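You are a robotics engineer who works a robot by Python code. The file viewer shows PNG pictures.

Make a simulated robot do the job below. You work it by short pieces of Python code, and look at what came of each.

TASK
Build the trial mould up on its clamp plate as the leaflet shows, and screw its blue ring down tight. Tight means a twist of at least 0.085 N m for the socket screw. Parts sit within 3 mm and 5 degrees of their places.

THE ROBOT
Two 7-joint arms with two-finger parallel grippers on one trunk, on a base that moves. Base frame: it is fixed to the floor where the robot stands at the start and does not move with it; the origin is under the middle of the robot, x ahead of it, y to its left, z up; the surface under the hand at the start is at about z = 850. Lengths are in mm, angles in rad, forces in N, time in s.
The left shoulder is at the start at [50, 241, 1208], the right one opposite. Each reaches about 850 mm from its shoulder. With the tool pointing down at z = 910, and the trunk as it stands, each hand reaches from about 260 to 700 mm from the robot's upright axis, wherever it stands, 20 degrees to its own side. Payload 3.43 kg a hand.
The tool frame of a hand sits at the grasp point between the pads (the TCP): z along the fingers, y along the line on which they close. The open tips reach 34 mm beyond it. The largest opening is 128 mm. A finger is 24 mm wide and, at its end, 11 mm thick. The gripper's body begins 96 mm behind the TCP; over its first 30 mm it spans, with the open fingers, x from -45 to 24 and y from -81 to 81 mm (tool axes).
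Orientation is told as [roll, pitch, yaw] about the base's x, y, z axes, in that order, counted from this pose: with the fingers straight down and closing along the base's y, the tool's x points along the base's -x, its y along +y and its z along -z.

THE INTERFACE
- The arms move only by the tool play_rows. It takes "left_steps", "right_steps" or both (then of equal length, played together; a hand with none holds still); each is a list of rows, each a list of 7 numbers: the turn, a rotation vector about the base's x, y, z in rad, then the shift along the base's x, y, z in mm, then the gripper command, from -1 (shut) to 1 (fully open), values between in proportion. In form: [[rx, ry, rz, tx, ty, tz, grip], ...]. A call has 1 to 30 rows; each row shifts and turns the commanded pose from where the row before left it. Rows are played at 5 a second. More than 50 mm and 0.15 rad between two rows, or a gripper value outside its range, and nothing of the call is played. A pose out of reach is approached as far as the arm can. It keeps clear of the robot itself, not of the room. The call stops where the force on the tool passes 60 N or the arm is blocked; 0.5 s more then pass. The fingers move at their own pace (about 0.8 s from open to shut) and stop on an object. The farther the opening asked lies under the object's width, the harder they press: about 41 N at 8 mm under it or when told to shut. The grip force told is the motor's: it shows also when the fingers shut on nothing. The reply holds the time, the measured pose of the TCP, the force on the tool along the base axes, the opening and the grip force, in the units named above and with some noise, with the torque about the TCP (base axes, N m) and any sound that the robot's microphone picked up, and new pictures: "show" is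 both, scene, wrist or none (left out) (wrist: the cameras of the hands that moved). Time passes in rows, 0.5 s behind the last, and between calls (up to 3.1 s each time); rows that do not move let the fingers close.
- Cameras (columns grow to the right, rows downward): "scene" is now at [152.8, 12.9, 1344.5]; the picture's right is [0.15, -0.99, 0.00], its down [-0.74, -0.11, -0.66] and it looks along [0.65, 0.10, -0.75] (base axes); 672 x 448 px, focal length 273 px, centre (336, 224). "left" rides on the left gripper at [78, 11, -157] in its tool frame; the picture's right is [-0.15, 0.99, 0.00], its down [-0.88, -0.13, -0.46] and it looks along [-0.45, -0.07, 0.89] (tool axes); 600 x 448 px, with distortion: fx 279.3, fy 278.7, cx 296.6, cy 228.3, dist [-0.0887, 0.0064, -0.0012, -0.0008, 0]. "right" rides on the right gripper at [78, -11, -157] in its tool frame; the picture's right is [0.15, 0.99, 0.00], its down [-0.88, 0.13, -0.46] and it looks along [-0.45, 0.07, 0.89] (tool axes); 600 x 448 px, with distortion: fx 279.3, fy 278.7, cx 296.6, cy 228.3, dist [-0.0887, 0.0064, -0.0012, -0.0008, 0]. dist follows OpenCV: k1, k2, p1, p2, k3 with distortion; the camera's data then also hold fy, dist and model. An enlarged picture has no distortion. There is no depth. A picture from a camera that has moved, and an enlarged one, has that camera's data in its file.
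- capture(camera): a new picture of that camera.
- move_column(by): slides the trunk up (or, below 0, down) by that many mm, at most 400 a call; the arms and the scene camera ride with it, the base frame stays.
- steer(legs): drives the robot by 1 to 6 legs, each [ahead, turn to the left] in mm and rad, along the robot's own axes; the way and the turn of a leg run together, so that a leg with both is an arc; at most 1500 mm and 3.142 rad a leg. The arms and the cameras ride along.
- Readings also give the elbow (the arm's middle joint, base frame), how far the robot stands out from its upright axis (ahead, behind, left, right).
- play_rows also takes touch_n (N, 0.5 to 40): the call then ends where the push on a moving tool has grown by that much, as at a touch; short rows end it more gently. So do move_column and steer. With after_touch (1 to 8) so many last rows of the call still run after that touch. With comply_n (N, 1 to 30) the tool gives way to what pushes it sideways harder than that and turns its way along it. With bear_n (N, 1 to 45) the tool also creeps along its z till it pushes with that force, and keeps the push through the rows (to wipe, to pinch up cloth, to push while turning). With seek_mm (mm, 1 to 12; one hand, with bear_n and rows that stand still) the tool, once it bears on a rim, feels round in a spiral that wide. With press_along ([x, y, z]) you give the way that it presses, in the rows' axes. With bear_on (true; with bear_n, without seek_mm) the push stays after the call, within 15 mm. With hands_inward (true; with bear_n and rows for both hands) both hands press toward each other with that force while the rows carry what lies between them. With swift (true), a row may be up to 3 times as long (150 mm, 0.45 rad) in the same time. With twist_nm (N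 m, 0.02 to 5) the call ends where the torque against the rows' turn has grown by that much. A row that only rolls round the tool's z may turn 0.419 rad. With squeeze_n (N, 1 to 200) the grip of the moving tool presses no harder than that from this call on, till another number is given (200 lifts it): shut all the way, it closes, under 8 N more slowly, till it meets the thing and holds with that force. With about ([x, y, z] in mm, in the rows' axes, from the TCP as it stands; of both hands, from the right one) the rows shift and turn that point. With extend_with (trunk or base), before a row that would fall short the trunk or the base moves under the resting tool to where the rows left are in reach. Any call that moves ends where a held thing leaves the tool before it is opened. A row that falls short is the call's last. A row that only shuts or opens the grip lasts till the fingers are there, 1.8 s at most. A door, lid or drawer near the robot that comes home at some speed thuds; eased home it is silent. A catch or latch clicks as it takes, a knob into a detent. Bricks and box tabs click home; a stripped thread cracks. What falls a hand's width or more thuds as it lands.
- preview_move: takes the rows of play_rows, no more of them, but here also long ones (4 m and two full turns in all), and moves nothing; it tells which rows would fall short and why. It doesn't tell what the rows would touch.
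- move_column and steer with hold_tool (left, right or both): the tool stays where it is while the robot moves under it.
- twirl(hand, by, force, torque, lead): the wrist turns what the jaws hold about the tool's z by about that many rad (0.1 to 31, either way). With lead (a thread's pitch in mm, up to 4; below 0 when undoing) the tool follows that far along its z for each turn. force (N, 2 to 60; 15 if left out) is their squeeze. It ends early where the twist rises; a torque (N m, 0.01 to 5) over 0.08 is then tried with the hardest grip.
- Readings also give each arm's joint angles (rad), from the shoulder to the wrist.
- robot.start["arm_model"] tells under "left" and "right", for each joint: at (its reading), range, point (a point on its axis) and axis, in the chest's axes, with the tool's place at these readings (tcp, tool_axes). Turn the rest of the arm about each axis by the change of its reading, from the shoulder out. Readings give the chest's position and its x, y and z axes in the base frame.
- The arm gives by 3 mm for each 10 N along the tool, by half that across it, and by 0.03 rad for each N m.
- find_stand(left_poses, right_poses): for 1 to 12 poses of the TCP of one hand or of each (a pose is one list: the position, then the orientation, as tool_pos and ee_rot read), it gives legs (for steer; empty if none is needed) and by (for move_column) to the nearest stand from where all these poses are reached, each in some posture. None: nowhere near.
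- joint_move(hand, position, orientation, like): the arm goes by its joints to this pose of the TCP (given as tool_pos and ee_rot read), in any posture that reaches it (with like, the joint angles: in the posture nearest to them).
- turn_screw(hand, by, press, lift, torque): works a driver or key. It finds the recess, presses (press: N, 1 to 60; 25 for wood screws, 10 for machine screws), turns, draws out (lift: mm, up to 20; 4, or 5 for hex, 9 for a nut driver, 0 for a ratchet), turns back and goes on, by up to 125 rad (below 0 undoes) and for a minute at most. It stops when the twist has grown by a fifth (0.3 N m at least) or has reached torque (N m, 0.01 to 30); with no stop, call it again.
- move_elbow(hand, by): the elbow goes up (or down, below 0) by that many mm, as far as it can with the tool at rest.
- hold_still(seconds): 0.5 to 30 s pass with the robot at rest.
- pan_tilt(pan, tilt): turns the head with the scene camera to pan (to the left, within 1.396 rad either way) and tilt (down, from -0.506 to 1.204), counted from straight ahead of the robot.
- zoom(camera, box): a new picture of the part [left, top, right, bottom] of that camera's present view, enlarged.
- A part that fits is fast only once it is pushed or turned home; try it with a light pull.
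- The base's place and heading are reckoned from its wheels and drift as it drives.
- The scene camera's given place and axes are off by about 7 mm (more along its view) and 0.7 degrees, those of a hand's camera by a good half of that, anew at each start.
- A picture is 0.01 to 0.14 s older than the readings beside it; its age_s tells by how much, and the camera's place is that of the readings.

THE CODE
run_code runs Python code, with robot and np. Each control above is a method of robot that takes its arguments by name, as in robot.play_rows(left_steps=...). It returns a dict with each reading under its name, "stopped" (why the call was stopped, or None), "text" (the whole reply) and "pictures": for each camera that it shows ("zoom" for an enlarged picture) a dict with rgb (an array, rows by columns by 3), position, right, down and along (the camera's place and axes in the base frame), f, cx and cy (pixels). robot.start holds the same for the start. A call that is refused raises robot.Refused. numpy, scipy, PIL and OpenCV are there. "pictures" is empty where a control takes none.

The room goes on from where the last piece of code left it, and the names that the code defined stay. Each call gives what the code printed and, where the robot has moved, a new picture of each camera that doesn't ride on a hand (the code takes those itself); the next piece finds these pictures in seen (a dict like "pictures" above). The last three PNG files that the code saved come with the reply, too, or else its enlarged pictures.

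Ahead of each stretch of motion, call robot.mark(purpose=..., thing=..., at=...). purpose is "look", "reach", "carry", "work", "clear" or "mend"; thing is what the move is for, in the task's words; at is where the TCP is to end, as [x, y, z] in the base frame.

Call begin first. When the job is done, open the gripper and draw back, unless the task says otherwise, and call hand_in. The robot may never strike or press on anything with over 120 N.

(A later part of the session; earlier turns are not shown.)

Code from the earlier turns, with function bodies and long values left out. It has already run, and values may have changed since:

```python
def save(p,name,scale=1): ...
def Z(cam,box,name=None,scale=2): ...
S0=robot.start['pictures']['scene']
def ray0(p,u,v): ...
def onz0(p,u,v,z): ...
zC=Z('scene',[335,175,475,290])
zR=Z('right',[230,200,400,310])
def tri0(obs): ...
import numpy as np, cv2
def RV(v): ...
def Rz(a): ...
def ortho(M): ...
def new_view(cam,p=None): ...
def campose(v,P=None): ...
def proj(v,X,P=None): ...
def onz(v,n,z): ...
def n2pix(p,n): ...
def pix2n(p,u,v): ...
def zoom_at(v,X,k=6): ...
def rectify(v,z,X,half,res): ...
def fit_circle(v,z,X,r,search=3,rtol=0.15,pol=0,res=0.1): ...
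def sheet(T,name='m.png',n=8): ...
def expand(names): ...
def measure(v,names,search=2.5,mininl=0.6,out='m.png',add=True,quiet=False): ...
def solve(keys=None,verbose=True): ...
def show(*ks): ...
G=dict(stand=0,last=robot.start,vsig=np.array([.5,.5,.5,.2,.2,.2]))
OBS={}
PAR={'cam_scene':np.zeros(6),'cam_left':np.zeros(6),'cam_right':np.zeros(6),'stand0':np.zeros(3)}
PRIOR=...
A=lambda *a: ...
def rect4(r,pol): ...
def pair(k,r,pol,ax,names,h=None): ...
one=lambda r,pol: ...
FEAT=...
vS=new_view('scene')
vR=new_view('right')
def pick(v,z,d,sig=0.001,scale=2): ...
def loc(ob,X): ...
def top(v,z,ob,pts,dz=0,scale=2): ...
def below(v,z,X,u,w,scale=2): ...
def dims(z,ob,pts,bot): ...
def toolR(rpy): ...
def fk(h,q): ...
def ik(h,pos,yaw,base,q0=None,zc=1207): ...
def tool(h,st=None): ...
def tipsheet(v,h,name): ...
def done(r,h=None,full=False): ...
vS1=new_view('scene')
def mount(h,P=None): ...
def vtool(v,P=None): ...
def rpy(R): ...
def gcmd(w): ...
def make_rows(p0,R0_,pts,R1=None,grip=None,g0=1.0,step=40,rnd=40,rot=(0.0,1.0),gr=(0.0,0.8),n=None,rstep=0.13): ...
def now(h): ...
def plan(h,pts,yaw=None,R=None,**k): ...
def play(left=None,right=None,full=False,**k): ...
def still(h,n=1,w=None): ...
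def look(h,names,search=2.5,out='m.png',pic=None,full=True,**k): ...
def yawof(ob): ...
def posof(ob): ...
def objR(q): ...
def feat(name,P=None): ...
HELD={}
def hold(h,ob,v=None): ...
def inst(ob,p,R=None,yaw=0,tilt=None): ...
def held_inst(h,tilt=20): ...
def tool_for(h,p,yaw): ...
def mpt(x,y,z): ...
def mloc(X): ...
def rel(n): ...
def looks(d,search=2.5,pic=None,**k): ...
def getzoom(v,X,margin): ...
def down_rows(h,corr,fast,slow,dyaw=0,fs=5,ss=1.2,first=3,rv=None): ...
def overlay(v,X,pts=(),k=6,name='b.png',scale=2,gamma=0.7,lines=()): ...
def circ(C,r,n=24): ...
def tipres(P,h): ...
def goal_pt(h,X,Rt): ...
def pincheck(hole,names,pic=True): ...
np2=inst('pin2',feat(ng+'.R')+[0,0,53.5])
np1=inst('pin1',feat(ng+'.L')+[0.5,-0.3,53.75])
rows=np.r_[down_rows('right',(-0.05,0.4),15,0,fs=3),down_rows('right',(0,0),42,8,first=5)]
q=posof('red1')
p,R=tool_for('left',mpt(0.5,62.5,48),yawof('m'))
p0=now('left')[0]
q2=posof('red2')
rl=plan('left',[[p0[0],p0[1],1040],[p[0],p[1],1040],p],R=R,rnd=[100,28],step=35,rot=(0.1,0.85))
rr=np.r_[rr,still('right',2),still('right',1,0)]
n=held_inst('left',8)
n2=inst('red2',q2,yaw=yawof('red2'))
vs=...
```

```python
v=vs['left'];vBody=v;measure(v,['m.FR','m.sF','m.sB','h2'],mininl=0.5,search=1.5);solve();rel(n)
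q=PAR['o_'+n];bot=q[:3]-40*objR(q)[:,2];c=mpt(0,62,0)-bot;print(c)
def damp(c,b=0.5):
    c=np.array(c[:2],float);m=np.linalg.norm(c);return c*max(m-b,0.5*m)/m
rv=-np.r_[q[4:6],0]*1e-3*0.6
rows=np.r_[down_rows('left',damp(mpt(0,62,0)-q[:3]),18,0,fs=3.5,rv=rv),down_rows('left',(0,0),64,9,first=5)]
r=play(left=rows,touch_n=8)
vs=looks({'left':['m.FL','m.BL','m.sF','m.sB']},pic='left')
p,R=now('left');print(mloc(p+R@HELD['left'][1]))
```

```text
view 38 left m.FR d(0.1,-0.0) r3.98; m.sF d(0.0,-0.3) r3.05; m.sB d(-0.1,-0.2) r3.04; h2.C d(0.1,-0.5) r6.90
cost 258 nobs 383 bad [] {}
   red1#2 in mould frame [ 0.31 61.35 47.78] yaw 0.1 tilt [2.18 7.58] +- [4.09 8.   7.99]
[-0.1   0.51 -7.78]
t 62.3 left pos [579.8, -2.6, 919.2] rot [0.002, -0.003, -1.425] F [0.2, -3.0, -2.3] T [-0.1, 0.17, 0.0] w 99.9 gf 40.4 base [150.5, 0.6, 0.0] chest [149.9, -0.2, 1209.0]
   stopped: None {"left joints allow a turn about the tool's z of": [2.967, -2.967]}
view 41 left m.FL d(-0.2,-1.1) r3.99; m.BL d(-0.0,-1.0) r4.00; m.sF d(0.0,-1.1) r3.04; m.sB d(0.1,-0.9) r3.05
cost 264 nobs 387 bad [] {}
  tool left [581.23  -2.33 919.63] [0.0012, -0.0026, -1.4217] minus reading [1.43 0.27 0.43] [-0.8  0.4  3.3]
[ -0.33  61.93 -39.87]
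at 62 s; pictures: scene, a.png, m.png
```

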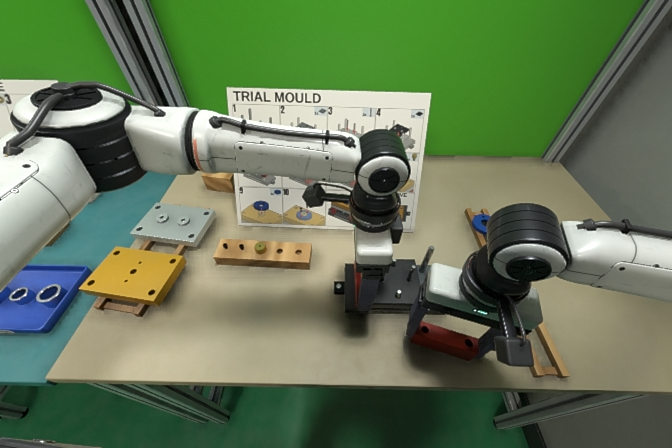

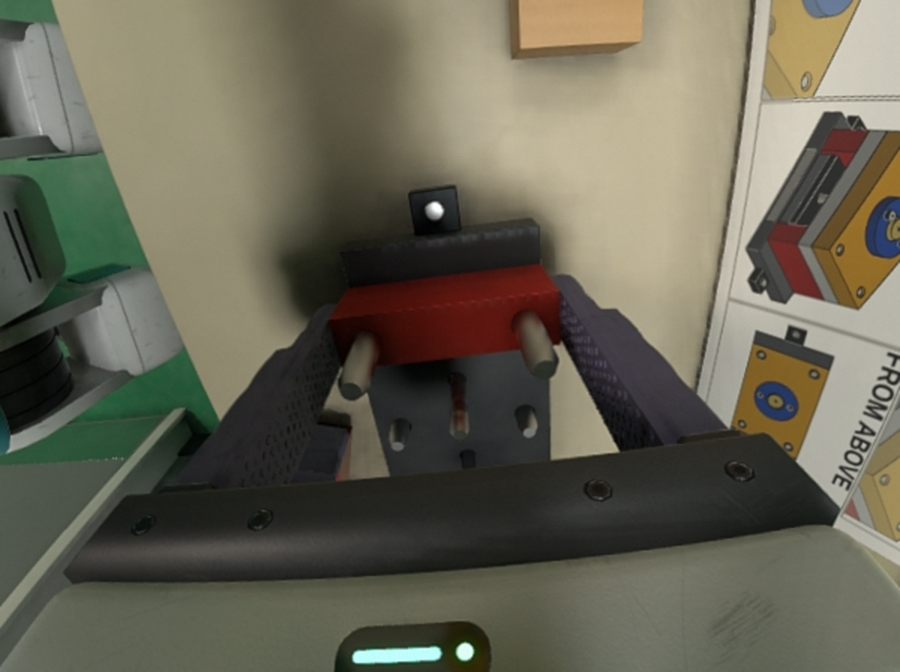

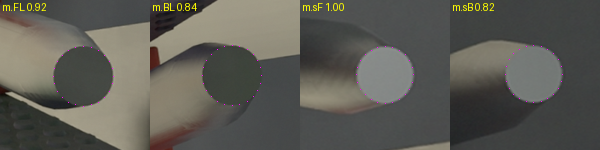

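```python
def tri(obs):
    M_=np.zeros((3,3));b=np.zeros(3);L=[]
    for v,n_ in obs:
        o,R=campose(v);d=R@np.r_[n_,1];d/=np.linalg.norm(d);M=np.eye(3)-np.outer(d,d);M_+=M;b+=M@o;L.append((M,o))
    X=np.linalg.solve(M_,b);return X,[round(float(np.linalg.norm(M@(X-o))),2) for M,o in L]
print('leaflet TL',tri([(vS,pix2n(S0,253,62)),(vS1,pix2n(S0,227,86))]),'TR',tri([(vS,pix2n(S0,426,66.5)),(vS1,pix2n(S0,431.5,92.5))]))
p0=now('left')[0];pr=now('right')[0]
robot.mark(purpose='clear',thing='left red block (step 5)',at=[p0[0],p0[1],1010])
play(left=still('left',1,118))
q=posof('core')
rl=plan('left',[[p0[0],p0[1],1030],[600,300,1030],[q[0],q[1],1010],q+[0,-1.5,52]],yaw=yawof('core')-np.pi/2+0.003,rnd=[40,80,45],rot=(0.25,0.9),step=45)
p,R=tool_for('right',mpt(0.5,-61.5,48),yawof('m'));print(rpy(R))
rr=plan('right',[[pr[0],pr[1],1040],[p[0],p[1],1040],p],R=R,rnd=[45,28],step=35,rot=(0.22,0.9))
rr=np.r_[still('right',3),rr]
print(len(rl),len(rr))
robot.mark(purpose='carry',thing='right red block onto the pillars (step 5), left hand on to the silver plate',at=(p+[0,0,-87]).tolist())
play(left=rl,right=rr)
n=held_inst('right',8)
vs=looks({'right':[n,'m.FL','m.BL','m.sF','m.sB'],'left':['core','yel.BL','yel.C','yel.FL','yel.FR'],'scene':['m.FL','m.BL','m.sF',n]},pic='right')
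rel(n);hold('right',n)
```

```text
leaflet TL (array([ 863.52,  330.63, 1110.83]), [0.38, 0.38]) TR (array([ 900.42,  -92.87, 1114.71]), [0.46, 0.46])
t 64.0 left pos [580.2, -2.8, 919.5] rot [0.002, -0.003, -1.425] F [0.5, 0.6, -0.8] T [0.06, -0.04, -0.01] w 117.9 gf 0.0 base [150.5, 0.6, 0.0] chest [149.7, 0.3, 1208.9]
   stopped: None {'left_mean force': [-0.43, 0.03, -1.6], 'right_mean force': [0.6, -0.5, 0.89], "left joints allow a turn about the tool's z of": [2.967, -2.967]}
[-0.    0.   -1.43]
16 20
t 68.6 left pos [666.6, 441.4, 932.7] rot [0.0, 0.0, -1.558] F [-0.4, -0.3, 0.4] T [-0.02, 0.02, 0.0] w 117.9 gf 0.0 base [150.5, 0.6, 0.0] chest [150.3, -0.4, 1207.0]
t 68.6 right pos [598.7, -126.6, 1007.4] rot [-0.007, 0.001, -1.427] F [-0.4, -0.5, -7.0] T [-0.01, 0.01, -0.03] w 99.9 gf 41.1 base [150.5, 0.6, 0.0] chest [150.3, -0.4, 1207.0]
   stopped: None {"left joints allow a turn about the tool's z of": [1.571, -4.189], "right joints allow a turn about the tool's z of": [0.349, -5.585]}
view 42 right red2#2.F d(-0.2,0.2) r6.38; red2#2.B d(-0.7,0.1) r6.39; m.BL d(0.0,-0.7) r4.01; m.sF d(0.3,-0.4) r3.06; m.sB d(0.1,-0.5) r3.07
view 43 left core.FL d(-0.9,0.5) r6.60; core.FR d(-0.6,0.6) r6.67; core.BL d(-0.6,0.4) r6.55; core.BR d(-0.7,0.6) r6.74; core.R d(-0.7,0.3) r5.03; core.L d(-0.7,0.2) r4.87; yel.BL d(-0.7,0.4) r6.35; yel.C d(-0.6,0.4) r6.23; yel.FL d(-0.7,0.3) r6.33
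view 44 scene m.FL d(0.1,0.0) r4.08; m.BL d(0.0,0.0) r4.02; m.sF d(0.0,0.1) r3.10; red2#2.B d(-0.4,0.3) r6.33
cost 289 nobs 405 bad [((43, 'core.FL'), 4.4)] {}
  tool right [ 599.25 -126.6  1006.65] [-0.0054, 0.0008, -1.4273] minus reading [ 0.55 -0.   -0.75] [ 1.6 -0.2 -0.3]
  tool left [667.42 441.43 931.52] [-0.0008, -0.0011, -1.5574] minus reading [ 0.82  0.03 -1.18] [-0.8 -1.1  0.6]
   red2#2 in mould frame [ -0.62 -62.38  47.01] yaw -0.6 tilt [-0.65  1.53] +- [3.57 7.99 7.59]
  in hand red2#2 [ 1.17 -0.07 11.09] [   3.8   -1.2 1572. ]
at 69 s; pictures: scene, a.png, m.png
```

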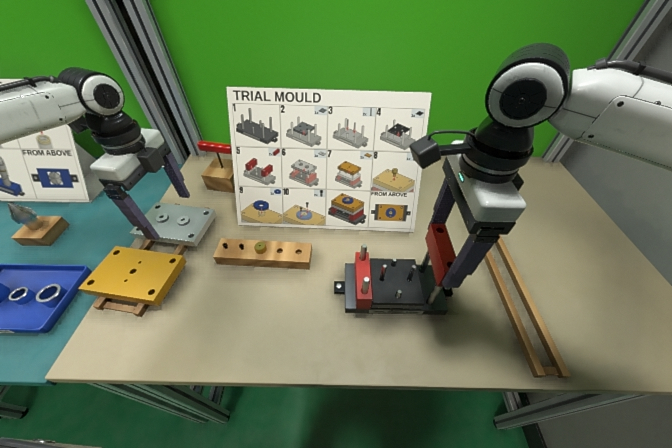

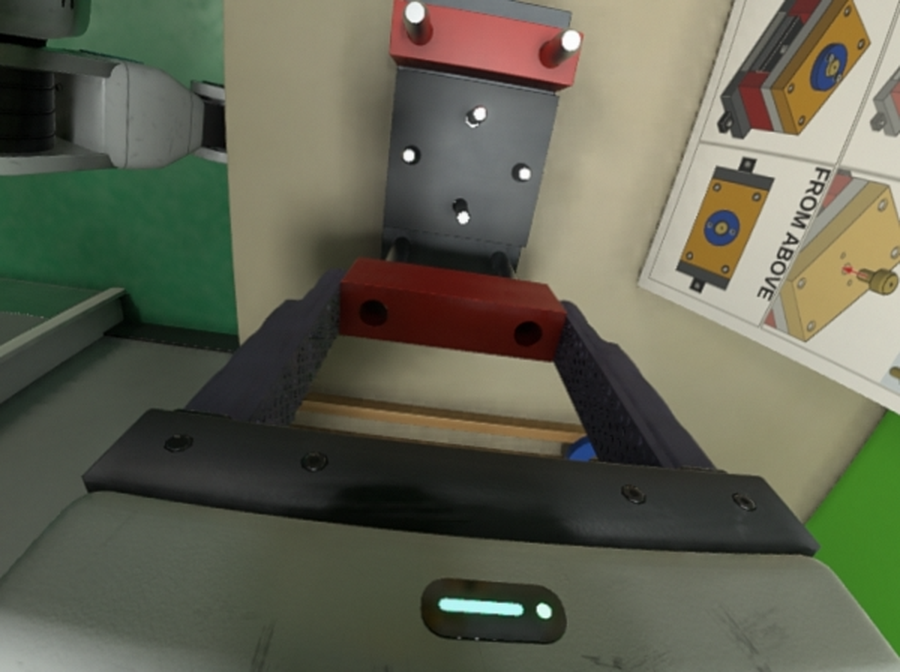

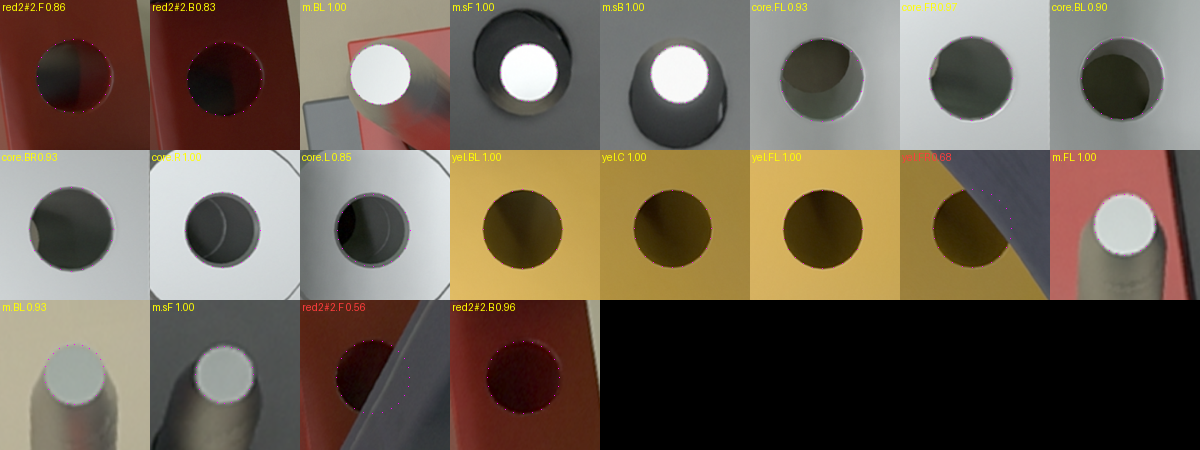

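```python
np1b=inst('pin1',posof(np1));np2b=inst('pin2',posof(np2))
measure(vs['right'],[np1b,np2b],out=None);measure(vs['scene'],[np1b,np2b],out=None);solve();print(mloc(posof(np1b)),mloc(posof(np2b)))
q=PAR['o_'+n]
rows=np.r_[down_rows('right',damp(mpt(0,-62,0)-q[:3]),18,0,fs=3.5),down_rows('right',(0,0),64,9,first=5)]
r=play(right=rows,touch_n=8)
vs=looks({'right':['m.FR','m.BR','m.sF','m.sB'],'left':['core.FR','core.BR','core.BL','yel.BL','yel.C']})
p,R=now('right');print(mloc(p+R@HELD['right'][1]))
```

```text
view 42 right pin1#3.C d(-0.4,0.1) r2.87; pin2#4.C d(-0.1,0.0) r2.88
view 44 scene pin1#3.C d(-0.0,-0.0) r2.91; pin2#4.C d(0.1,-0.1) r2.90
cost 289 nobs 409 bad [((43, 'core.FL'), 4.4)] {}
[  0.85  26.08 -13.49] [  0.85 -25.79 -13.52]
t 74.2 right pos [599.6, -126.7, 920.7] rot [-0.002, 0.003, -1.424] F [0.4, -0.1, -0.9] T [0.0, 0.28, -0.03] w 99.9 gf 41.3 base [150.5, 0.6, 0.0] chest [150.1, -0.5, 1209.1]
   stopped: None {"right joints allow a turn about the tool's z of": [0.349, -5.585]}
view 45 right m.FR d(-0.4,-0.4) r3.99; m.BR d(-0.5,-0.6) r3.98; m.sF d(-0.2,-0.7) r3.04; m.sB d(-0.4,-0.8) r3.04
view 46 left core.FR d(-0.4,0.6) r6.68; core.BR d(-0.5,0.6) r6.74; core.BL d(-0.4,0.5) r6.53; yel.BL d(-0.5,0.5) r6.34; yel.C d(-0.5,0.5) r6.22
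cost 299 nobs 418 bad [((43, 'core.FL'), 4.7)] {}
  tool right [ 599.53 -126.16  920.04] [-0.0015, 0.0028, -1.4258] minus reading [-0.07  0.54 -0.66] [ 0.5 -0.2 -1.8]
  tool left [667.05 441.45 931.71] [0.0003, -0.0006, -1.557] minus reading [ 0.75  0.05 -1.19] [ 0.3 -0.6  1. ]
[ -0.18 -61.97 -39.61]
at 74 s; pictures: scene, m.png
```

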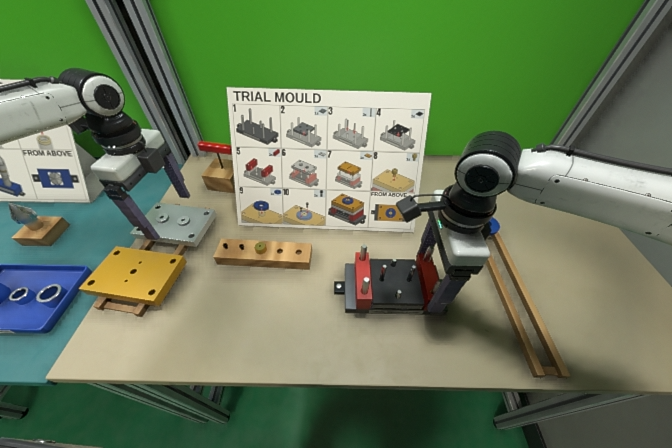

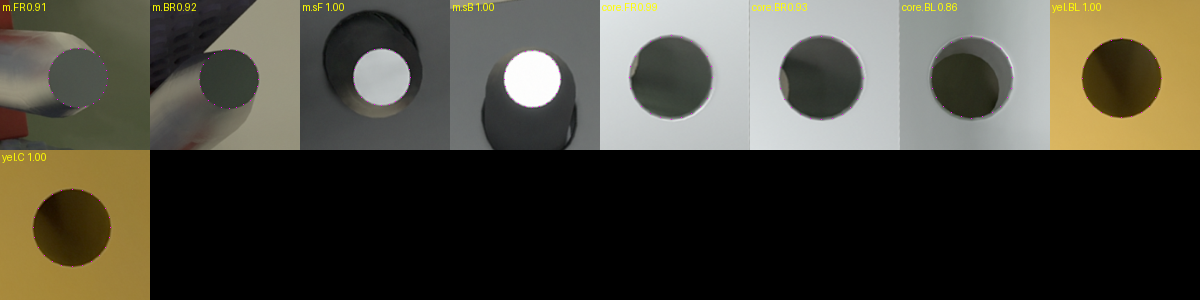

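```python
q=posof('core');rl=plan('left',[q+[0,0.3,16.5]],n=4,yaw=yawof('core')-np.pi/2+0.005)
p0=now('right')[0];g=posof('ring')
rr=plan('right',[[p0[0],p0[1],1030],[g[0],g[1],1030],g+[0,0,50]],R=toolR([0,0.001,yawof('ring')-0.004]),rnd=[40,70],rot=(0.2,0.9),grip=82,gr=(0.3,0.8))
pv=robot.preview_move(right_steps=rr.tolist());print(len(rr),pv['text'])
if 'every row is in reach' in pv['text']:
    robot.mark(purpose='clear',thing='right red block (step 5)',at=[p0[0],p0[1],1010])
    play(right=still('right',1,118))
    rr=plan('right',[[p0[0],p0[1],1030],[g[0],g[1],1030],g+[0,0,50]],R=toolR([0,0.001,yawof('ring')-0.004]),rnd=[40,70],rot=(0.2,0.9),grip=82,gr=(0.3,0.8))
    rl=np.r_[still('left',len(rr)-len(rl)),rl,still('left',1,0)]
    robot.mark(purpose='reach',thing='silver plate (step 6), right hand on to the blue ring',at=(q+[0,0,17]).tolist())
    play(left=rl,right=rr)
    n=inst('core',q,yaw=yawof('core'),tilt=2)
    vs=looks({'left':[n,'yel.BL','yel.C','yel.FL'],'right':['ring'],'scene':['m',np1b,np2b,'yel.FR']},pic='right')
    hold('left',n)
```

```text
19 every row is in reach
t 75.4 right pos [599.9, -126.6, 920.9] rot [-0.002, 0.002, -1.426] F [0.5, 0.4, -0.5] T [0.03, 0.0, 0.02] w 118.0 gf 0.1 base [150.5, 0.6, 0.0] chest [150.0, -0.4, 1209.1]
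   stopped: None {'left_mean force': [0.25, -0.09, -0.03], 'right_mean force': [-0.09, -0.37, -1.52], "right joints allow a turn about the tool's z of": [0.349, -5.585]}
t 80.7 left pos [665.2, 439.0, 899.1] rot [0.002, 0.002, -1.567] F [-0.4, -0.9, -0.1] T [-0.03, -0.04, -0.02] w 99.6 gf 41.1 base [150.5, 0.6, 0.0] chest [150.0, 0.7, 1207.7]
t 80.7 right pos [786.3, -274.3, 921.5] rot [-0.001, -0.002, 0.139] F [0.6, -0.1, 0.6] T [-0.01, -0.01, 0.03] w 81.8 gf 0.0 base [150.5, 0.6, 0.0] chest [150.0, 0.7, 1207.7]
   stopped: None {"left joints allow a turn about the tool's z of": [1.571, -4.189], "right joints allow a turn about the tool's z of": [2.793, -3.142]}
view 47 left core#1.FL d(0.0,-0.4) r6.57; core#1.FR d(0.2,0.2) r6.58; core#1.BL d(-0.1,-0.4) r6.52; core#1.BR d(-0.2,0.2) r6.68; core#1.R d(0.0,-0.0) r5.01; core#1.L d(0.0,-0.0) r4.49; yel.BL d(1.7,-0.3) r6.32; yel.C d(1.8,0.0) r6.19; yel.FL d(2.0,-0.3) r6.30
view 48 right ring.C d(-1.4,0.5) r12.11; ring.F d(-1.2,0.5) r3.38; ring.B d(-1.6,0.5) r3.34
view 49 scene m.FL d(0.0,0.0) r4.09; m.FR d(-0.0,0.0) r4.02; m.BL d(-0.0,0.0) r4.02; m.BR d(0.0,-0.0) r3.99; m.sF d(-0.0,0.0) r3.12; m.sB d(-0.0,-0.0) r3.09; pin1#3.C d(0.0,0.0) r2.91; pin2#4.C d(0.0,-0.0) r2.91; yel.FR d(0.0,0.0) r6.24
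cost 324 nobs 439 bad [((43, 'core.FL'), 4.6), ((43, 'core.L'), 4.3), ((47, 'core#1.L'), 5.2)] {}
  tool left [665.49 439.11 898.45] [0.0009, 0.0004, -1.5661] minus reading [ 0.29  0.11 -0.65] [-1.1 -1.6  0.9]
  tool right [ 788.07 -274.92  920.39] [-0.0031, -0.0031, 0.1388] minus reading [ 1.77 -0.62 -1.11] [-2.1 -1.1 -0.2]
  in hand core#1 [ 1.22  0.06 16.06] [  -1.8    2.1 1569.5]
at 81 s; pictures: scene, a.png, m.png
```

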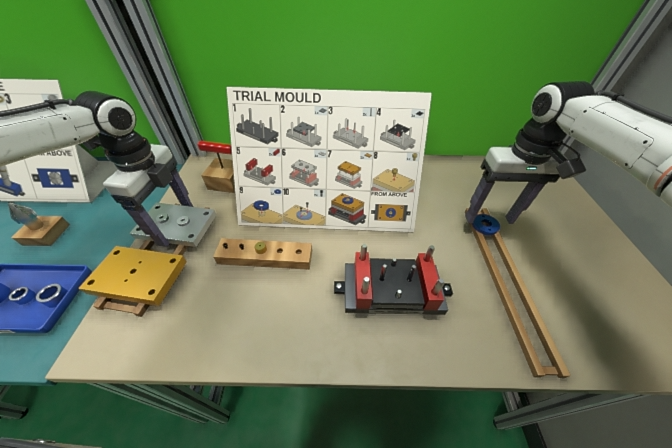

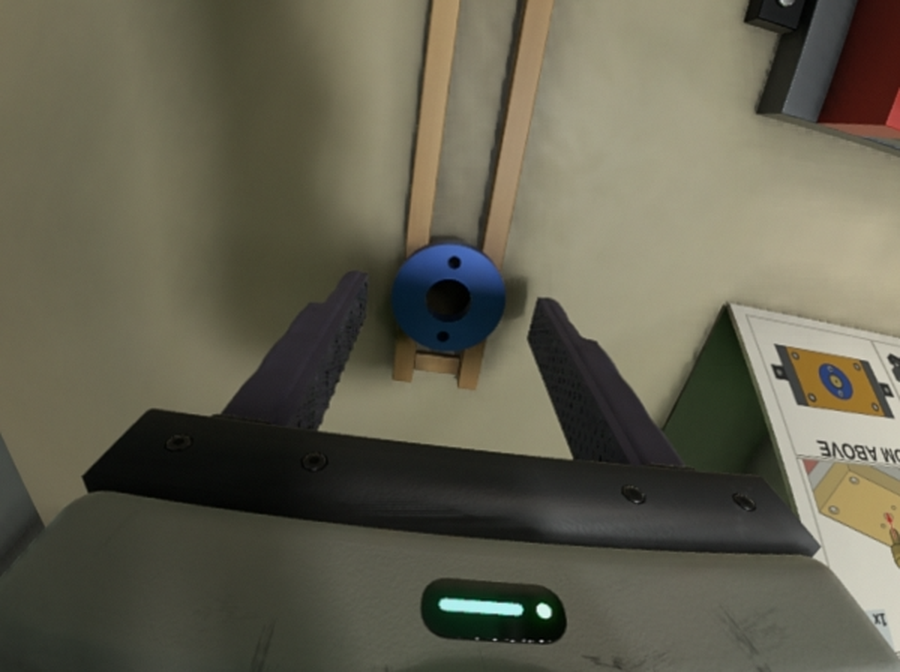

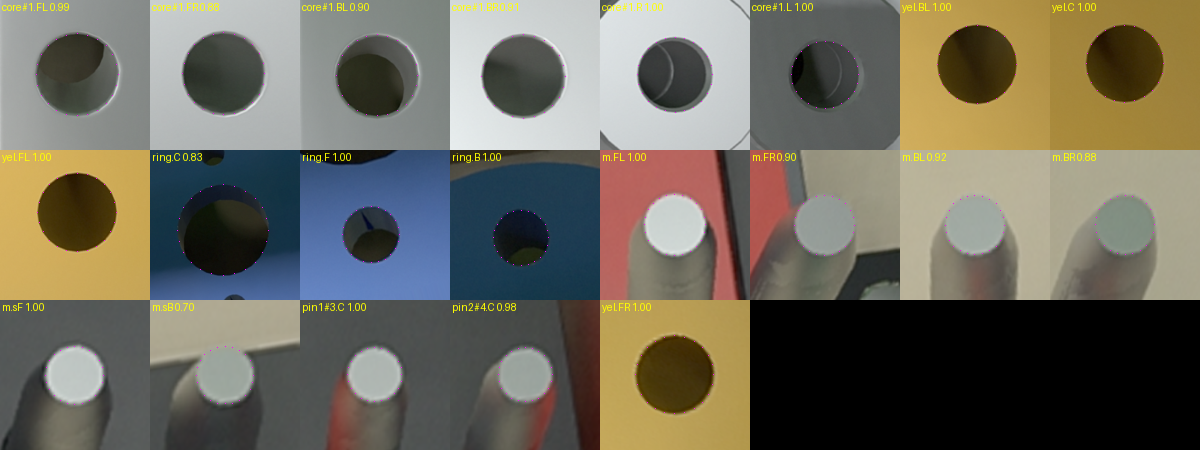

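```python
for k in [(43,'core.L'),(43,'core.R'),(47,n+'.L'),(47,n+'.R')]: OBS.pop(k,None)
solve();hold('left',n)
FEAT['bolt']=one(4.5,0)
p,R=tool_for('left',mpt(0.5,0.8,27),yawof('m'));print(rpy(R))
p0=now('left')[0]
robot.mark(purpose='carry',thing='silver plate onto the pillars (step 6)',at=(p+[0,0,-48]).tolist())
rl=plan('left',[[p0[0],p0[1],1030],[p[0],p[1],1030],p],R=R,rnd=[90,28],step=32,rot=(0.15,0.85))
print(len(rl),robot.preview_move(left_steps=rl.tolist())['text'])
play(left=rl)
n=held_inst('left',20)
C4=lambda n:[n+'.'+k for k in ('FL','FR','BL','BR')]
vs=looks({'left':C4(n),'scene':C4(n)+['m.FL','m.FR','m.sF','yel.FR']},pic='left')
rel(n);hold('left',n)
```

```text
cost 308 nobs 435 bad [((43, 'core.FL'), 5.4)] {}
  in hand core#1 [ 1.21  0.05 16.03] [  -1.6    2.8 1569.4]
[ 0.   -0.   -1.42]
22 every row is in reach
t 85.6 left pos [590.5, -62.0, 991.6] rot [-0.001, 0.003, -1.427] F [-0.4, 0.1, -7.3] T [-0.01, -0.01, 0.0] w 99.6 gf 40.6 base [150.5, 0.6, 0.0] chest [149.9, -0.2, 1206.2]
   stopped: None {"left joints allow a turn about the tool's z of": [2.793, -3.316]}
view 50 left core#2.FL d(-0.3,-0.8) r6.65; core#2.FR d(-0.5,0.6) r6.46; core#2.BL d(-1.5,-1.0) r6.71; core#2.BR d(-1.5,0.6) r6.46
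view 51 scene core#2.FL d(-2.0,-1.2) r6.49; core#2.FR d(-1.7,-0.9) r6.53; core#2.BL d(-2.5,-1.4) r6.44; m.sF d(0.1,0.0) r3.05; yel.FR d(0.0,0.1) r6.24
cost 316 nobs 444 bad [((43, 'core.FL'), 5.4)] {}
  tool left [590.85 -63.15 989.71] [-0.0009, 0.0015, -1.4261] minus reading [ 0.35 -1.15 -1.89] [ 0.1 -1.5  0.9]
   core#2 in mould frame [ 0.47  1.66 24.86] yaw -1.8 tilt [0.03 1.97] +- [1.07 1.34 1.9 ]
  in hand core#2 [ 1.22  0.02 16.34] [  -1.1   -1.1 1569.3]
at 86 s; pictures: scene, a.png, m.png
```

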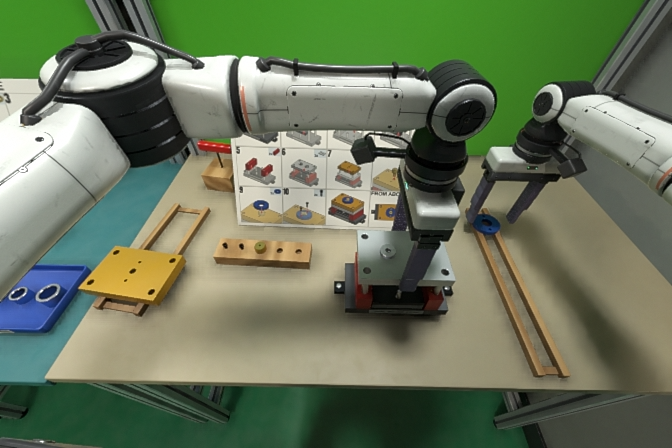

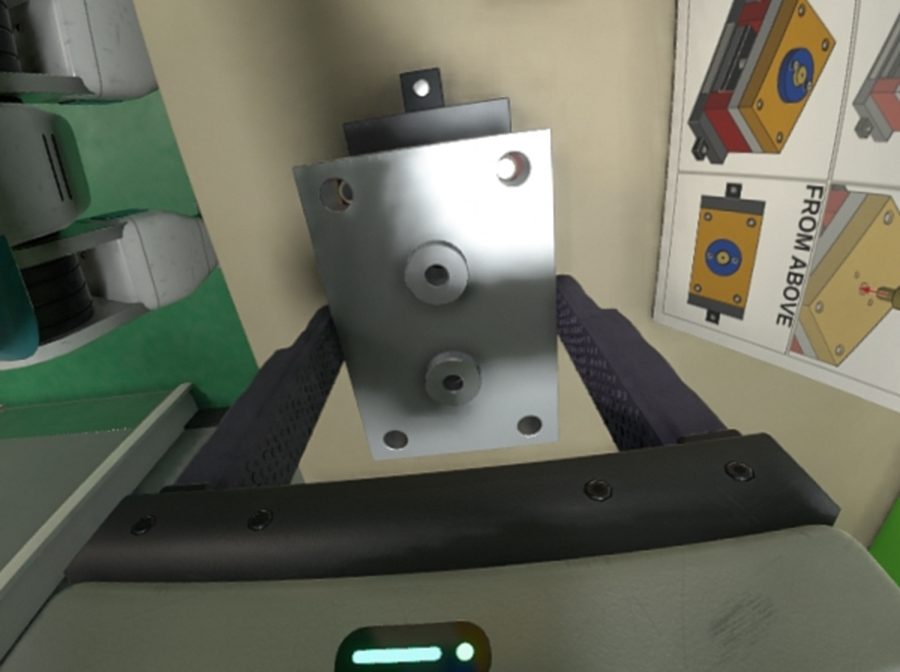

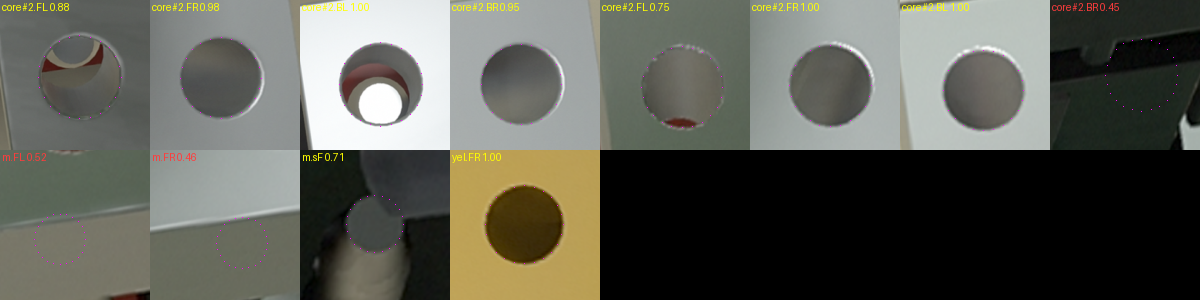

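```python
v=vs['left'];measure(v,['m.BL'],out=None,search=1.5);solve();rel(n)
PAR['o_bolt']=np.r_[tri([(vS,pix2n(zC,232/2,410/2)),(vR,pix2n(zR,1013/2,427/2))])[0],0];print(mloc(posof('bolt')))
q=PAR['o_'+n]
rows=np.r_[down_rows('left',damp(mpt(0.3,0.05,0)-q[:3]),30,0,fs=3),down_rows('left',(0,0),12,9,first=4)]
r=play(left=rows,touch_n=8)
vs=looks({'left':['m.FL','m.BL','m.FR','m.BR']},pic='left')
p,R=now('left');print(mloc(p+R@HELD['left'][1]))
```

```text
view 50 left m.BL d(0.2,0.0) r4.01
cost 317 nobs 445 bad [((43, 'core.FL'), 5.4)] {}
   core#2 in mould frame [ 0.23  1.67 25.02] yaw -1.8 tilt [0.18 2.13] +- [1.06 1.33 1.89]
[  0.06 107.13 -83.85]
t 90.6 left pos [591.0, -63.8, 943.6] rot [0.002, 0.002, -1.425] F [-0.1, 1.9, -6.9] T [-0.01, -0.02, 0.02] w 99.6 gf 41.1 base [150.5, 0.6, 0.0] chest [149.8, -0.2, 1206.2]
   stopped: stopped in row 21 (left hand): the force on the tool changed by as much as was asked; the commanded pose now lies on the row's line, as far along as the tool got {"left joints allow a turn about the tool's z of": [2.793, -3.142], 'stopped in row 21 (left hand)': "the force on the tool changed by as much as was asked; the commanded pose now lies on the row's line, as far along as the tool got"}
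view 52 left m.FL d(0.1,-0.6) r4.07; m.BL d(-0.1,-0.7) r4.02; m.FR d(0.0,0.1) r3.99; m.BR d(-0.3,-0.0) r3.99
cost 323 nobs 449 bad [((43, 'core.FL'), 5.3)] {}
  tool left [591.02 -65.24 943.5 ] [0.0009, 0.0005, -1.4257] minus reading [ 0.02 -1.44 -0.1 ] [-1.1 -1.5 -0.7]
[  0.39  -0.41 -21.35]
at 91 s; pictures: scene, a.png, m.png
```

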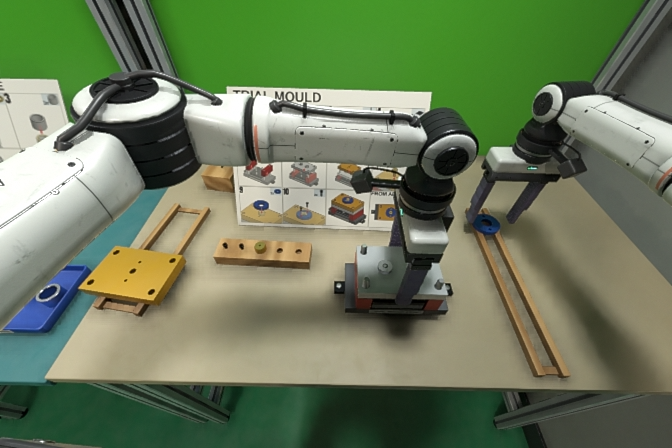

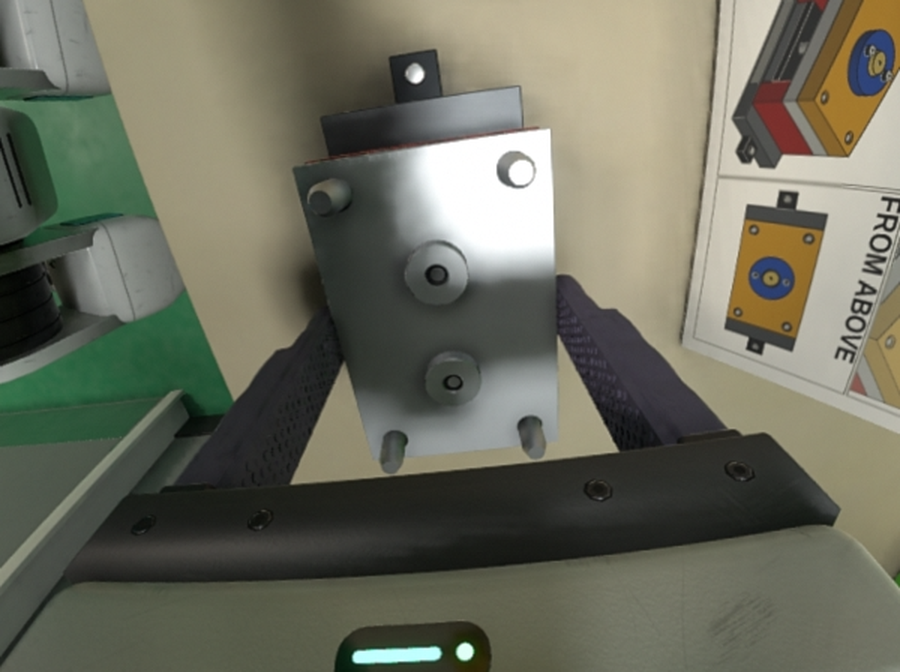

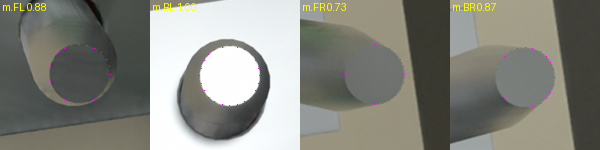

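```python
measure(vs['left'],['bolt'],out='b.png',mininl=0.5);solve(verbose=False)
p0=now('left')[0]
robot.mark(purpose='clear',thing='silver plate (step 6)',at=[p0[0],p0[1],1020])
play(left=still('left',1,122))
q=posof('yel')
rl=plan('left',[[p0[0],p0[1],1025],[q[0]+1.3,q[1]-1.5,1015],q+[1.3,-1.5,16.5]],yaw=yawof('yel')-np.pi/2,rnd=[30,60],rot=(0.15,0.8),step=45)
robot.mark(purpose='reach',thing='yellow plate (step 7)',at=(q+[0,0,15]).tolist())
print(len(rl),robot.preview_move(left_steps=rl.tolist())['text'])
play(left=rl)
vs=looks({'left':['yel']},pic='left');print(now('left')[0]-posof('yel'))
```

```text
view 52 left bolt.C d(-0.0,-0.2) r4.18
t 91.2 left pos [591.4, -64.0, 944.1] rot [0.002, 0.001, -1.425] F [0.4, 0.0, 0.5] T [-0.01, 0.0, 0.01] w 121.4 gf 0.0 base [150.5, 0.6, 0.0] chest [149.5, -0.1, 1206.4]
   stopped: None {'left_mean force': [-0.5, 0.01, -2.05], 'right_mean force': [-0.49, -0.42, -0.07], "left joints allow a turn about the tool's z of": [2.793, -3.142]}
17 every row is in reach
t 95.0 left pos [524.6, 437.4, 904.7] rot [-0.006, -0.006, -1.567] F [-0.3, 0.5, 0.1] T [-0.01, 0.01, 0.02] w 121.4 gf 0.1 base [150.5, 0.6, 0.0] chest [149.5, -0.1, 1206.3]
   stopped: None {"left joints allow a turn about the tool's z of": [1.745, -4.014]}
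view 53 left yel.FL d(-0.9,-1.2) r6.39; yel.FR d(-0.9,-1.8) r6.35; yel.BL d(-0.5,-1.2) r6.40; yel.BR d(-0.6,-1.9) r6.37; yel.C d(-0.8,-1.5) r6.28; yel.sF d(-0.9,-1.5) r3.07; yel.sB d(-0.7,-1.5) r3.09
cost 332 nobs 457 bad [((43, 'core.FL'), 5.1)] {}
  tool left [525.66 436.74 904.77] [-0.0046, -0.0057, -1.5665] minus reading [ 1.06 -0.66  0.07] [1.4 0.3 0.5]
[-0.84 -2.98 18.3 ]
at 95 s; pictures: scene, b.png, a.png, m.png
```

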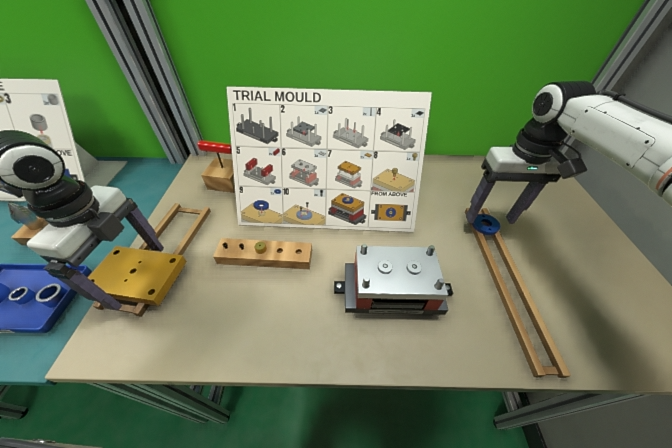

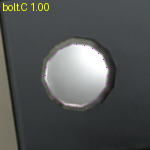

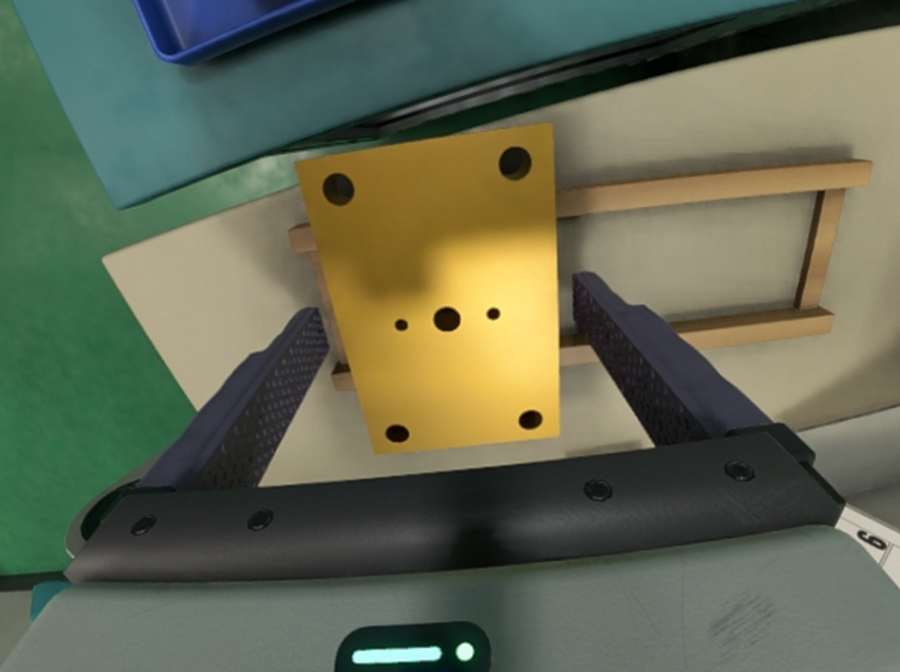

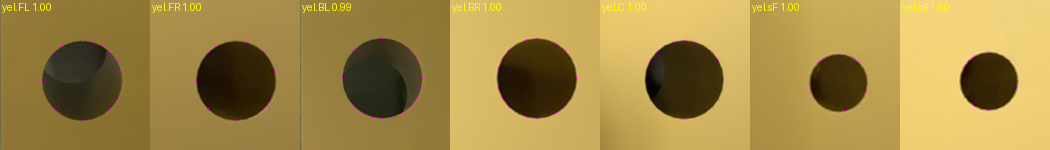

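```python
play(left=[[0.003,0.004,0,0.5,2.2,-2.5,gcmd(112)],[0,0,0,0,0,0,-1]])
n=inst('yel',posof('yel'),yaw=yawof('yel'),tilt=3)
vs=looks({'left':[n]},quiet=True);hold('left',n)
if 97<G['last']['left_grip_width']<102:
    p,R=tool_for('left',mpt(0.3,0,31),yawof('m'));print(rpy(R))
    p0=now('left')[0]
    robot.mark(purpose='carry',thing='yellow plate onto the pillars (step 7)',at=(p+[0,0,-31]).tolist())
    rl=plan('left',[[p0[0],p0[1],1034],[p[0],p[1],1034],p],R=R,rnd=[90,28],step=34,rot=(0.15,0.85))
    play(left=rl)
    n=held_inst('left',20)
    vs=looks({'left':[n,'bolt','m.BL'],'scene':C4(n)[:3]+['bush','sc1']},pic='left',search=3)
    rel(n);hold('left',n)
```

```text
t 96.1 left pos [525.3, 439.7, 902.0] rot [-0.004, -0.002, -1.566] F [0.0, -0.1, -0.5] T [0.03, -0.07, 0.01] w 100.2 gf 41.0 base [150.5, 0.6, 0.0] chest [149.5, -0.1, 1206.3]
   stopped: None {"left joints allow a turn about the tool's z of": [1.745, -4.014]}
cost 334 nobs 464 bad [((43, 'core.FL'), 5.1)] {}
  tool left [526.06 438.53 901.6 ] [-0.0035, -0.002, -1.5663] minus reading [ 0.76 -1.17 -0.4 ] [ 0.5 -0.  -0.3]
  in hand yel#1 [ 1.1   0.01 15.1 ] [   3.7    0.5 1569.3]
[-0.   -0.   -1.42]
t 100.8 left pos [592.0, -64.4, 991.9] rot [-0.003, 0.001, -1.431] F [-0.9, 0.3, -8.6] T [0.01, 0.01, 0.03] w 100.2 gf 40.8 base [150.5, 0.6, 0.0] chest [151.5, -0.9, 1203.0]
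   stopped: None {"left joints allow a turn about the tool's z of": [2.793, -3.142]}
view 55 left yel#2.FL d(-1.6,0.3) r6.32; yel#2.FR d(-1.5,0.4) r6.31; yel#2.BL d(-1.8,0.3) r6.36; yel#2.BR d(-1.7,0.6) r6.30; yel#2.C d(-1.6,0.4) r6.22; yel#2.sF d(-1.6,0.4) r3.04; yel#2.sB d(-1.7,0.4) r3.03; bolt.C d(-0.3,0.2) r4.21
view 56 scene yel#2.FL d(-2.1,0.1) r6.29; yel#2.FR d(-1.9,0.2) r6.24; yel#2.BL d(-2.3,0.1) r6.21; bush.C d(0.2,0.1) r1.93; bush.O d(0.0,0.0) r10.46; sc1.C d(-0.0,-0.0) r4.68
cost 337 nobs 478 bad [((43, 'core.FL'), 5.2)] {}
  tool left [591.59 -64.03 990.92] [-0.0054, -0.0007, -1.4298] minus reading [-0.41  0.37 -0.98] [-2.4 -1.7  1.2]
   yel#2 in mould frame [ 1.04  0.56 27.29] yaw -5.6 tilt [0.36 1.49] +- [1.04 1.33 1.66]
  in hand yel#2 [ 1.09 -0.01 15.06] [   4.     1.2 1569.3]
at 101 s; pictures: scene, a.png, m.png
```

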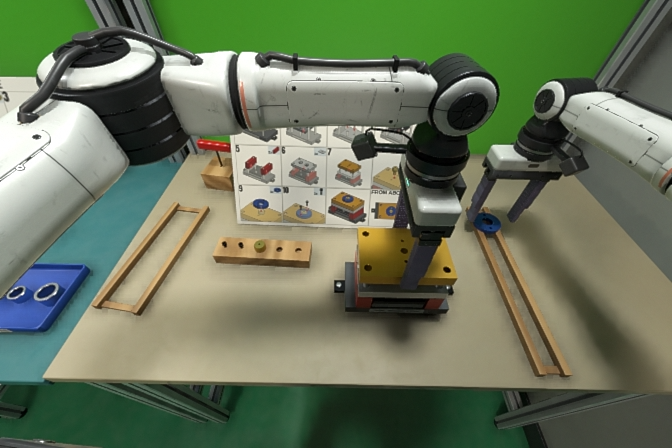

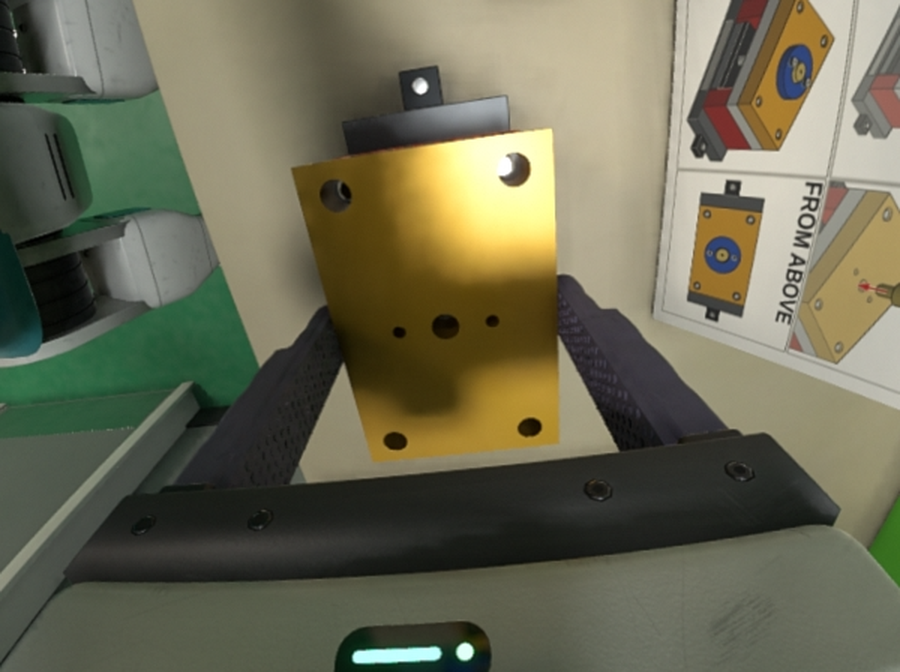

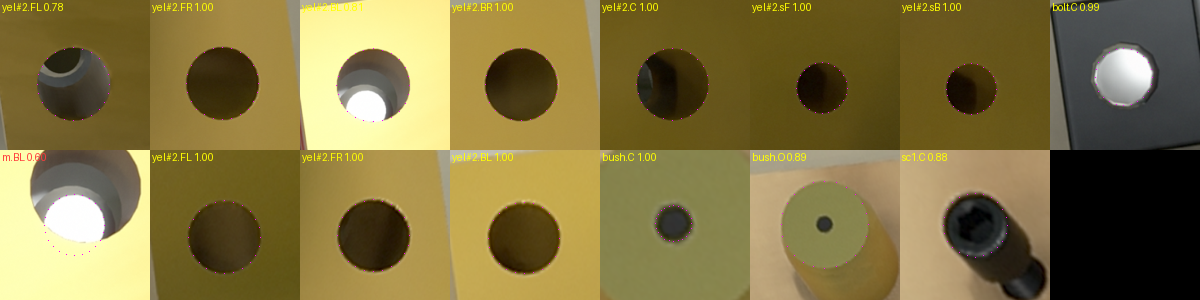

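```python
q=PAR['o_'+n]
rows=down_rows('left',damp(mpt(0,0,0)-q[:3]),22,10,fs=2.8,dyaw=0.004,first=2.5)
r=play(left=rows,touch_n=10)
n=held_inst('left',10)
vs=looks({'left':[n+'.C',n+'.sF',n+'.sB','m.FL','m.BL','m.FR','m.BR','bolt']},pic='left')
p,R=now('left');print(mloc(p+R@HELD['left'][1]));rel(n)
```

```text
t 104.4 left pos [590.3, -63.9, 964.7] rot [-0.003, -0.001, -1.424] F [-3.6, 0.6, -0.2] T [-0.19, -0.23, -0.14] w 100.2 gf 40.5 base [150.5, 0.6, 0.0] chest [150.4, 0.1, 1202.3]
   stopped: None {"left joints allow a turn about the tool's z of": [2.793, -3.316]}
view 57 left yel#3.C d(0.0,-1.3) r6.22; yel#3.sF d(0.0,-1.3) r3.04; yel#3.sB d(-0.0,-1.3) r3.04; m.FL d(0.4,-0.5) r4.03; m.BL d(0.3,-0.5) r4.04; m.FR d(0.3,-0.2) r4.04; m.BR d(0.2,-0.2) r4.04; bolt.C d(0.2,-0.3) r4.26
cost 341 nobs 486 bad [((43, 'core.FL'), 5.1)] {}
  tool left [591.   -64.65 964.61] [-0.0036, -0.0011, -1.424] minus reading [ 0.7  -0.75 -0.09] [-0.6 -0.1  0. ]
[0.39 0.05 0.98]
   yel#3 in mould frame [0.4  0.05 0.98] yaw 0.6 tilt [ 0.34 -0.62] +- [4.54 9.98 9.13]
at 104 s; pictures: scene, a.png, m.png
```

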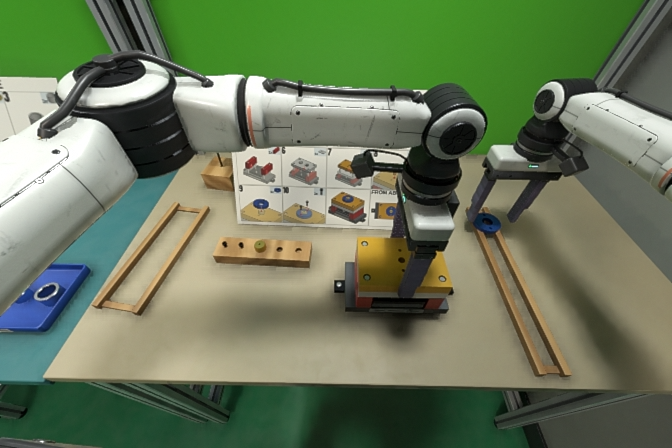

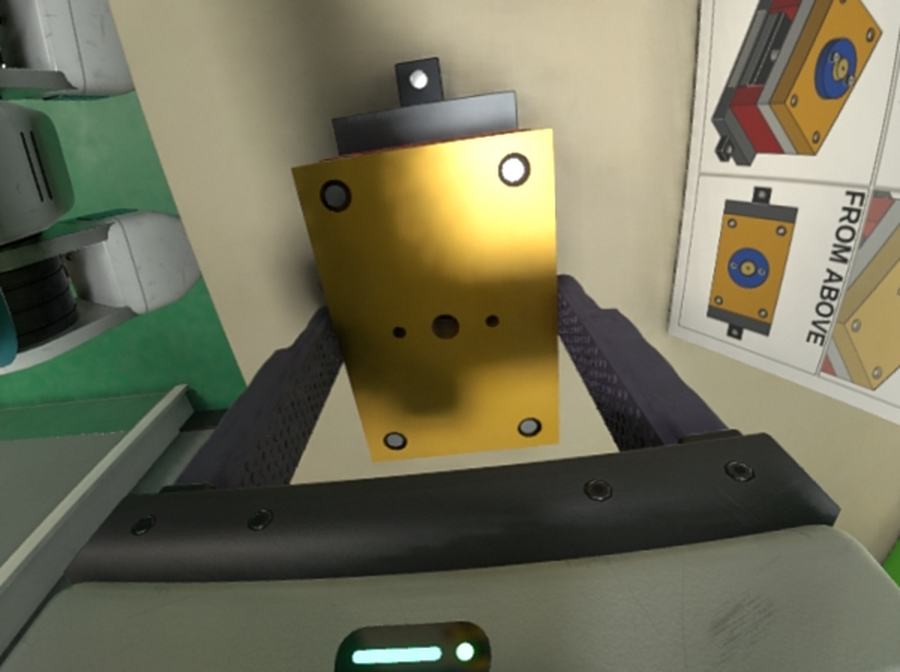

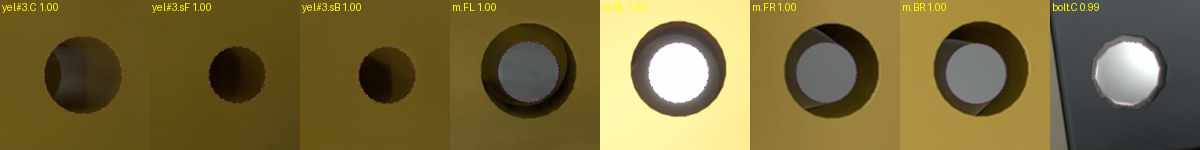

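```python
p0=now('left')[0]
robot.mark(purpose='clear',thing='yellow plate (step 7)',at=[p0[0],p0[1],1020])
play(left=still('left',1,118))
q=posof('bush')
rl=plan('left',[[p0[0],p0[1],1025],[q[0]+1,q[1],1010],q+[1,0,46]],R=toolR([0,0,-1.44]),rnd=[25,55],rot=(0.2,0.8),step=40,grip=42,gr=(0.35,0.8))
robot.mark(purpose='reach',thing='brass sprue bush (step 8)',at=(q+[0,0,23]).tolist())
play(left=rl)
ny=inst('yel',posof(n),yaw=yawof(n));PRIOR['o_'+ny][1][2]=0.3
vs=looks({'left':['bush','sc1','sc2'],'scene':[ny,'m.FL','m.FR','m.BL','m.BR','bolt']},pic='left');rel(ny);print(now('left')[0]-posof('bush'))
v=vs['left'];z=overlay(v,posof('bush'),circ(posof('bush')-[0,0,14],11.5),k=4)
```

```text
t 106.0 left pos [591.5, -65.1, 966.3] rot [-0.003, -0.001, -1.424] F [-0.3, 0.6, -0.9] T [-0.01, -0.04, 0.02] w 118.0 gf 0.0 base [150.5, 0.6, 0.0] chest [150.7, 0.1, 1202.3]
   stopped: None {'left_mean force': [-0.57, 0.01, -2.17], 'right_mean force': [-0.3, -0.2, 0.03], "left joints allow a turn about the tool's z of": [2.793, -3.316]}
t 108.8 left pos [622.1, 216.1, 933.1] rot [-0.002, 0.0, -1.434] F [-0.9, 0.1, 0.4] T [-0.04, 0.04, 0.0] w 43.5 gf 0.1 base [150.5, 0.6, 0.0] chest [150.8, 0.2, 1202.6]
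   stopped: None {"left joints allow a turn about the tool's z of": [2.443, -3.491]}
view 58 left bush.C d(-0.2,0.3) r2.02; bush.O d(-0.2,0.3) r10.47; sc1.C d(-0.3,0.2) r4.86; sc2.C d(-0.2,0.2) r4.85
view 59 scene yel#4.FL d(0.0,-0.1) r6.24; yel#4.FR d(-0.1,-0.1) r6.23; yel#4.BL d(0.1,-0.2) r6.22; yel#4.BR d(0.0,-0.2) r6.22; yel#4.C d(0.0,-0.2) r6.13; yel#4.sF d(0.0,-0.1) r2.95; yel#4.sB d(0.0,-0.2) r2.94; m.FL d(0.1,-0.0) r4.19; m.FR d(0.1,-0.1) r4.16; m.BL d(0.1,-0.1) r4.18; m.BR d(0.1,-0.1) r4.17
cost 344 nobs 501 bad [((43, 'core.FL'), 5.1)] {}
  tool left [622.69 216.52 931.8 ] [-0.0043, -0.0003, -1.4332] minus reading [ 0.59  0.42 -1.3 ] [-2.3 -0.3  0.8]
   yel#4 in mould frame [ 0.33 -0.02  0.97] yaw -0.2 tilt [] +- [1.25]
[-1.39 -0.47 40.18]
at 109 s; pictures: scene, a.png, m.png, b.png
```

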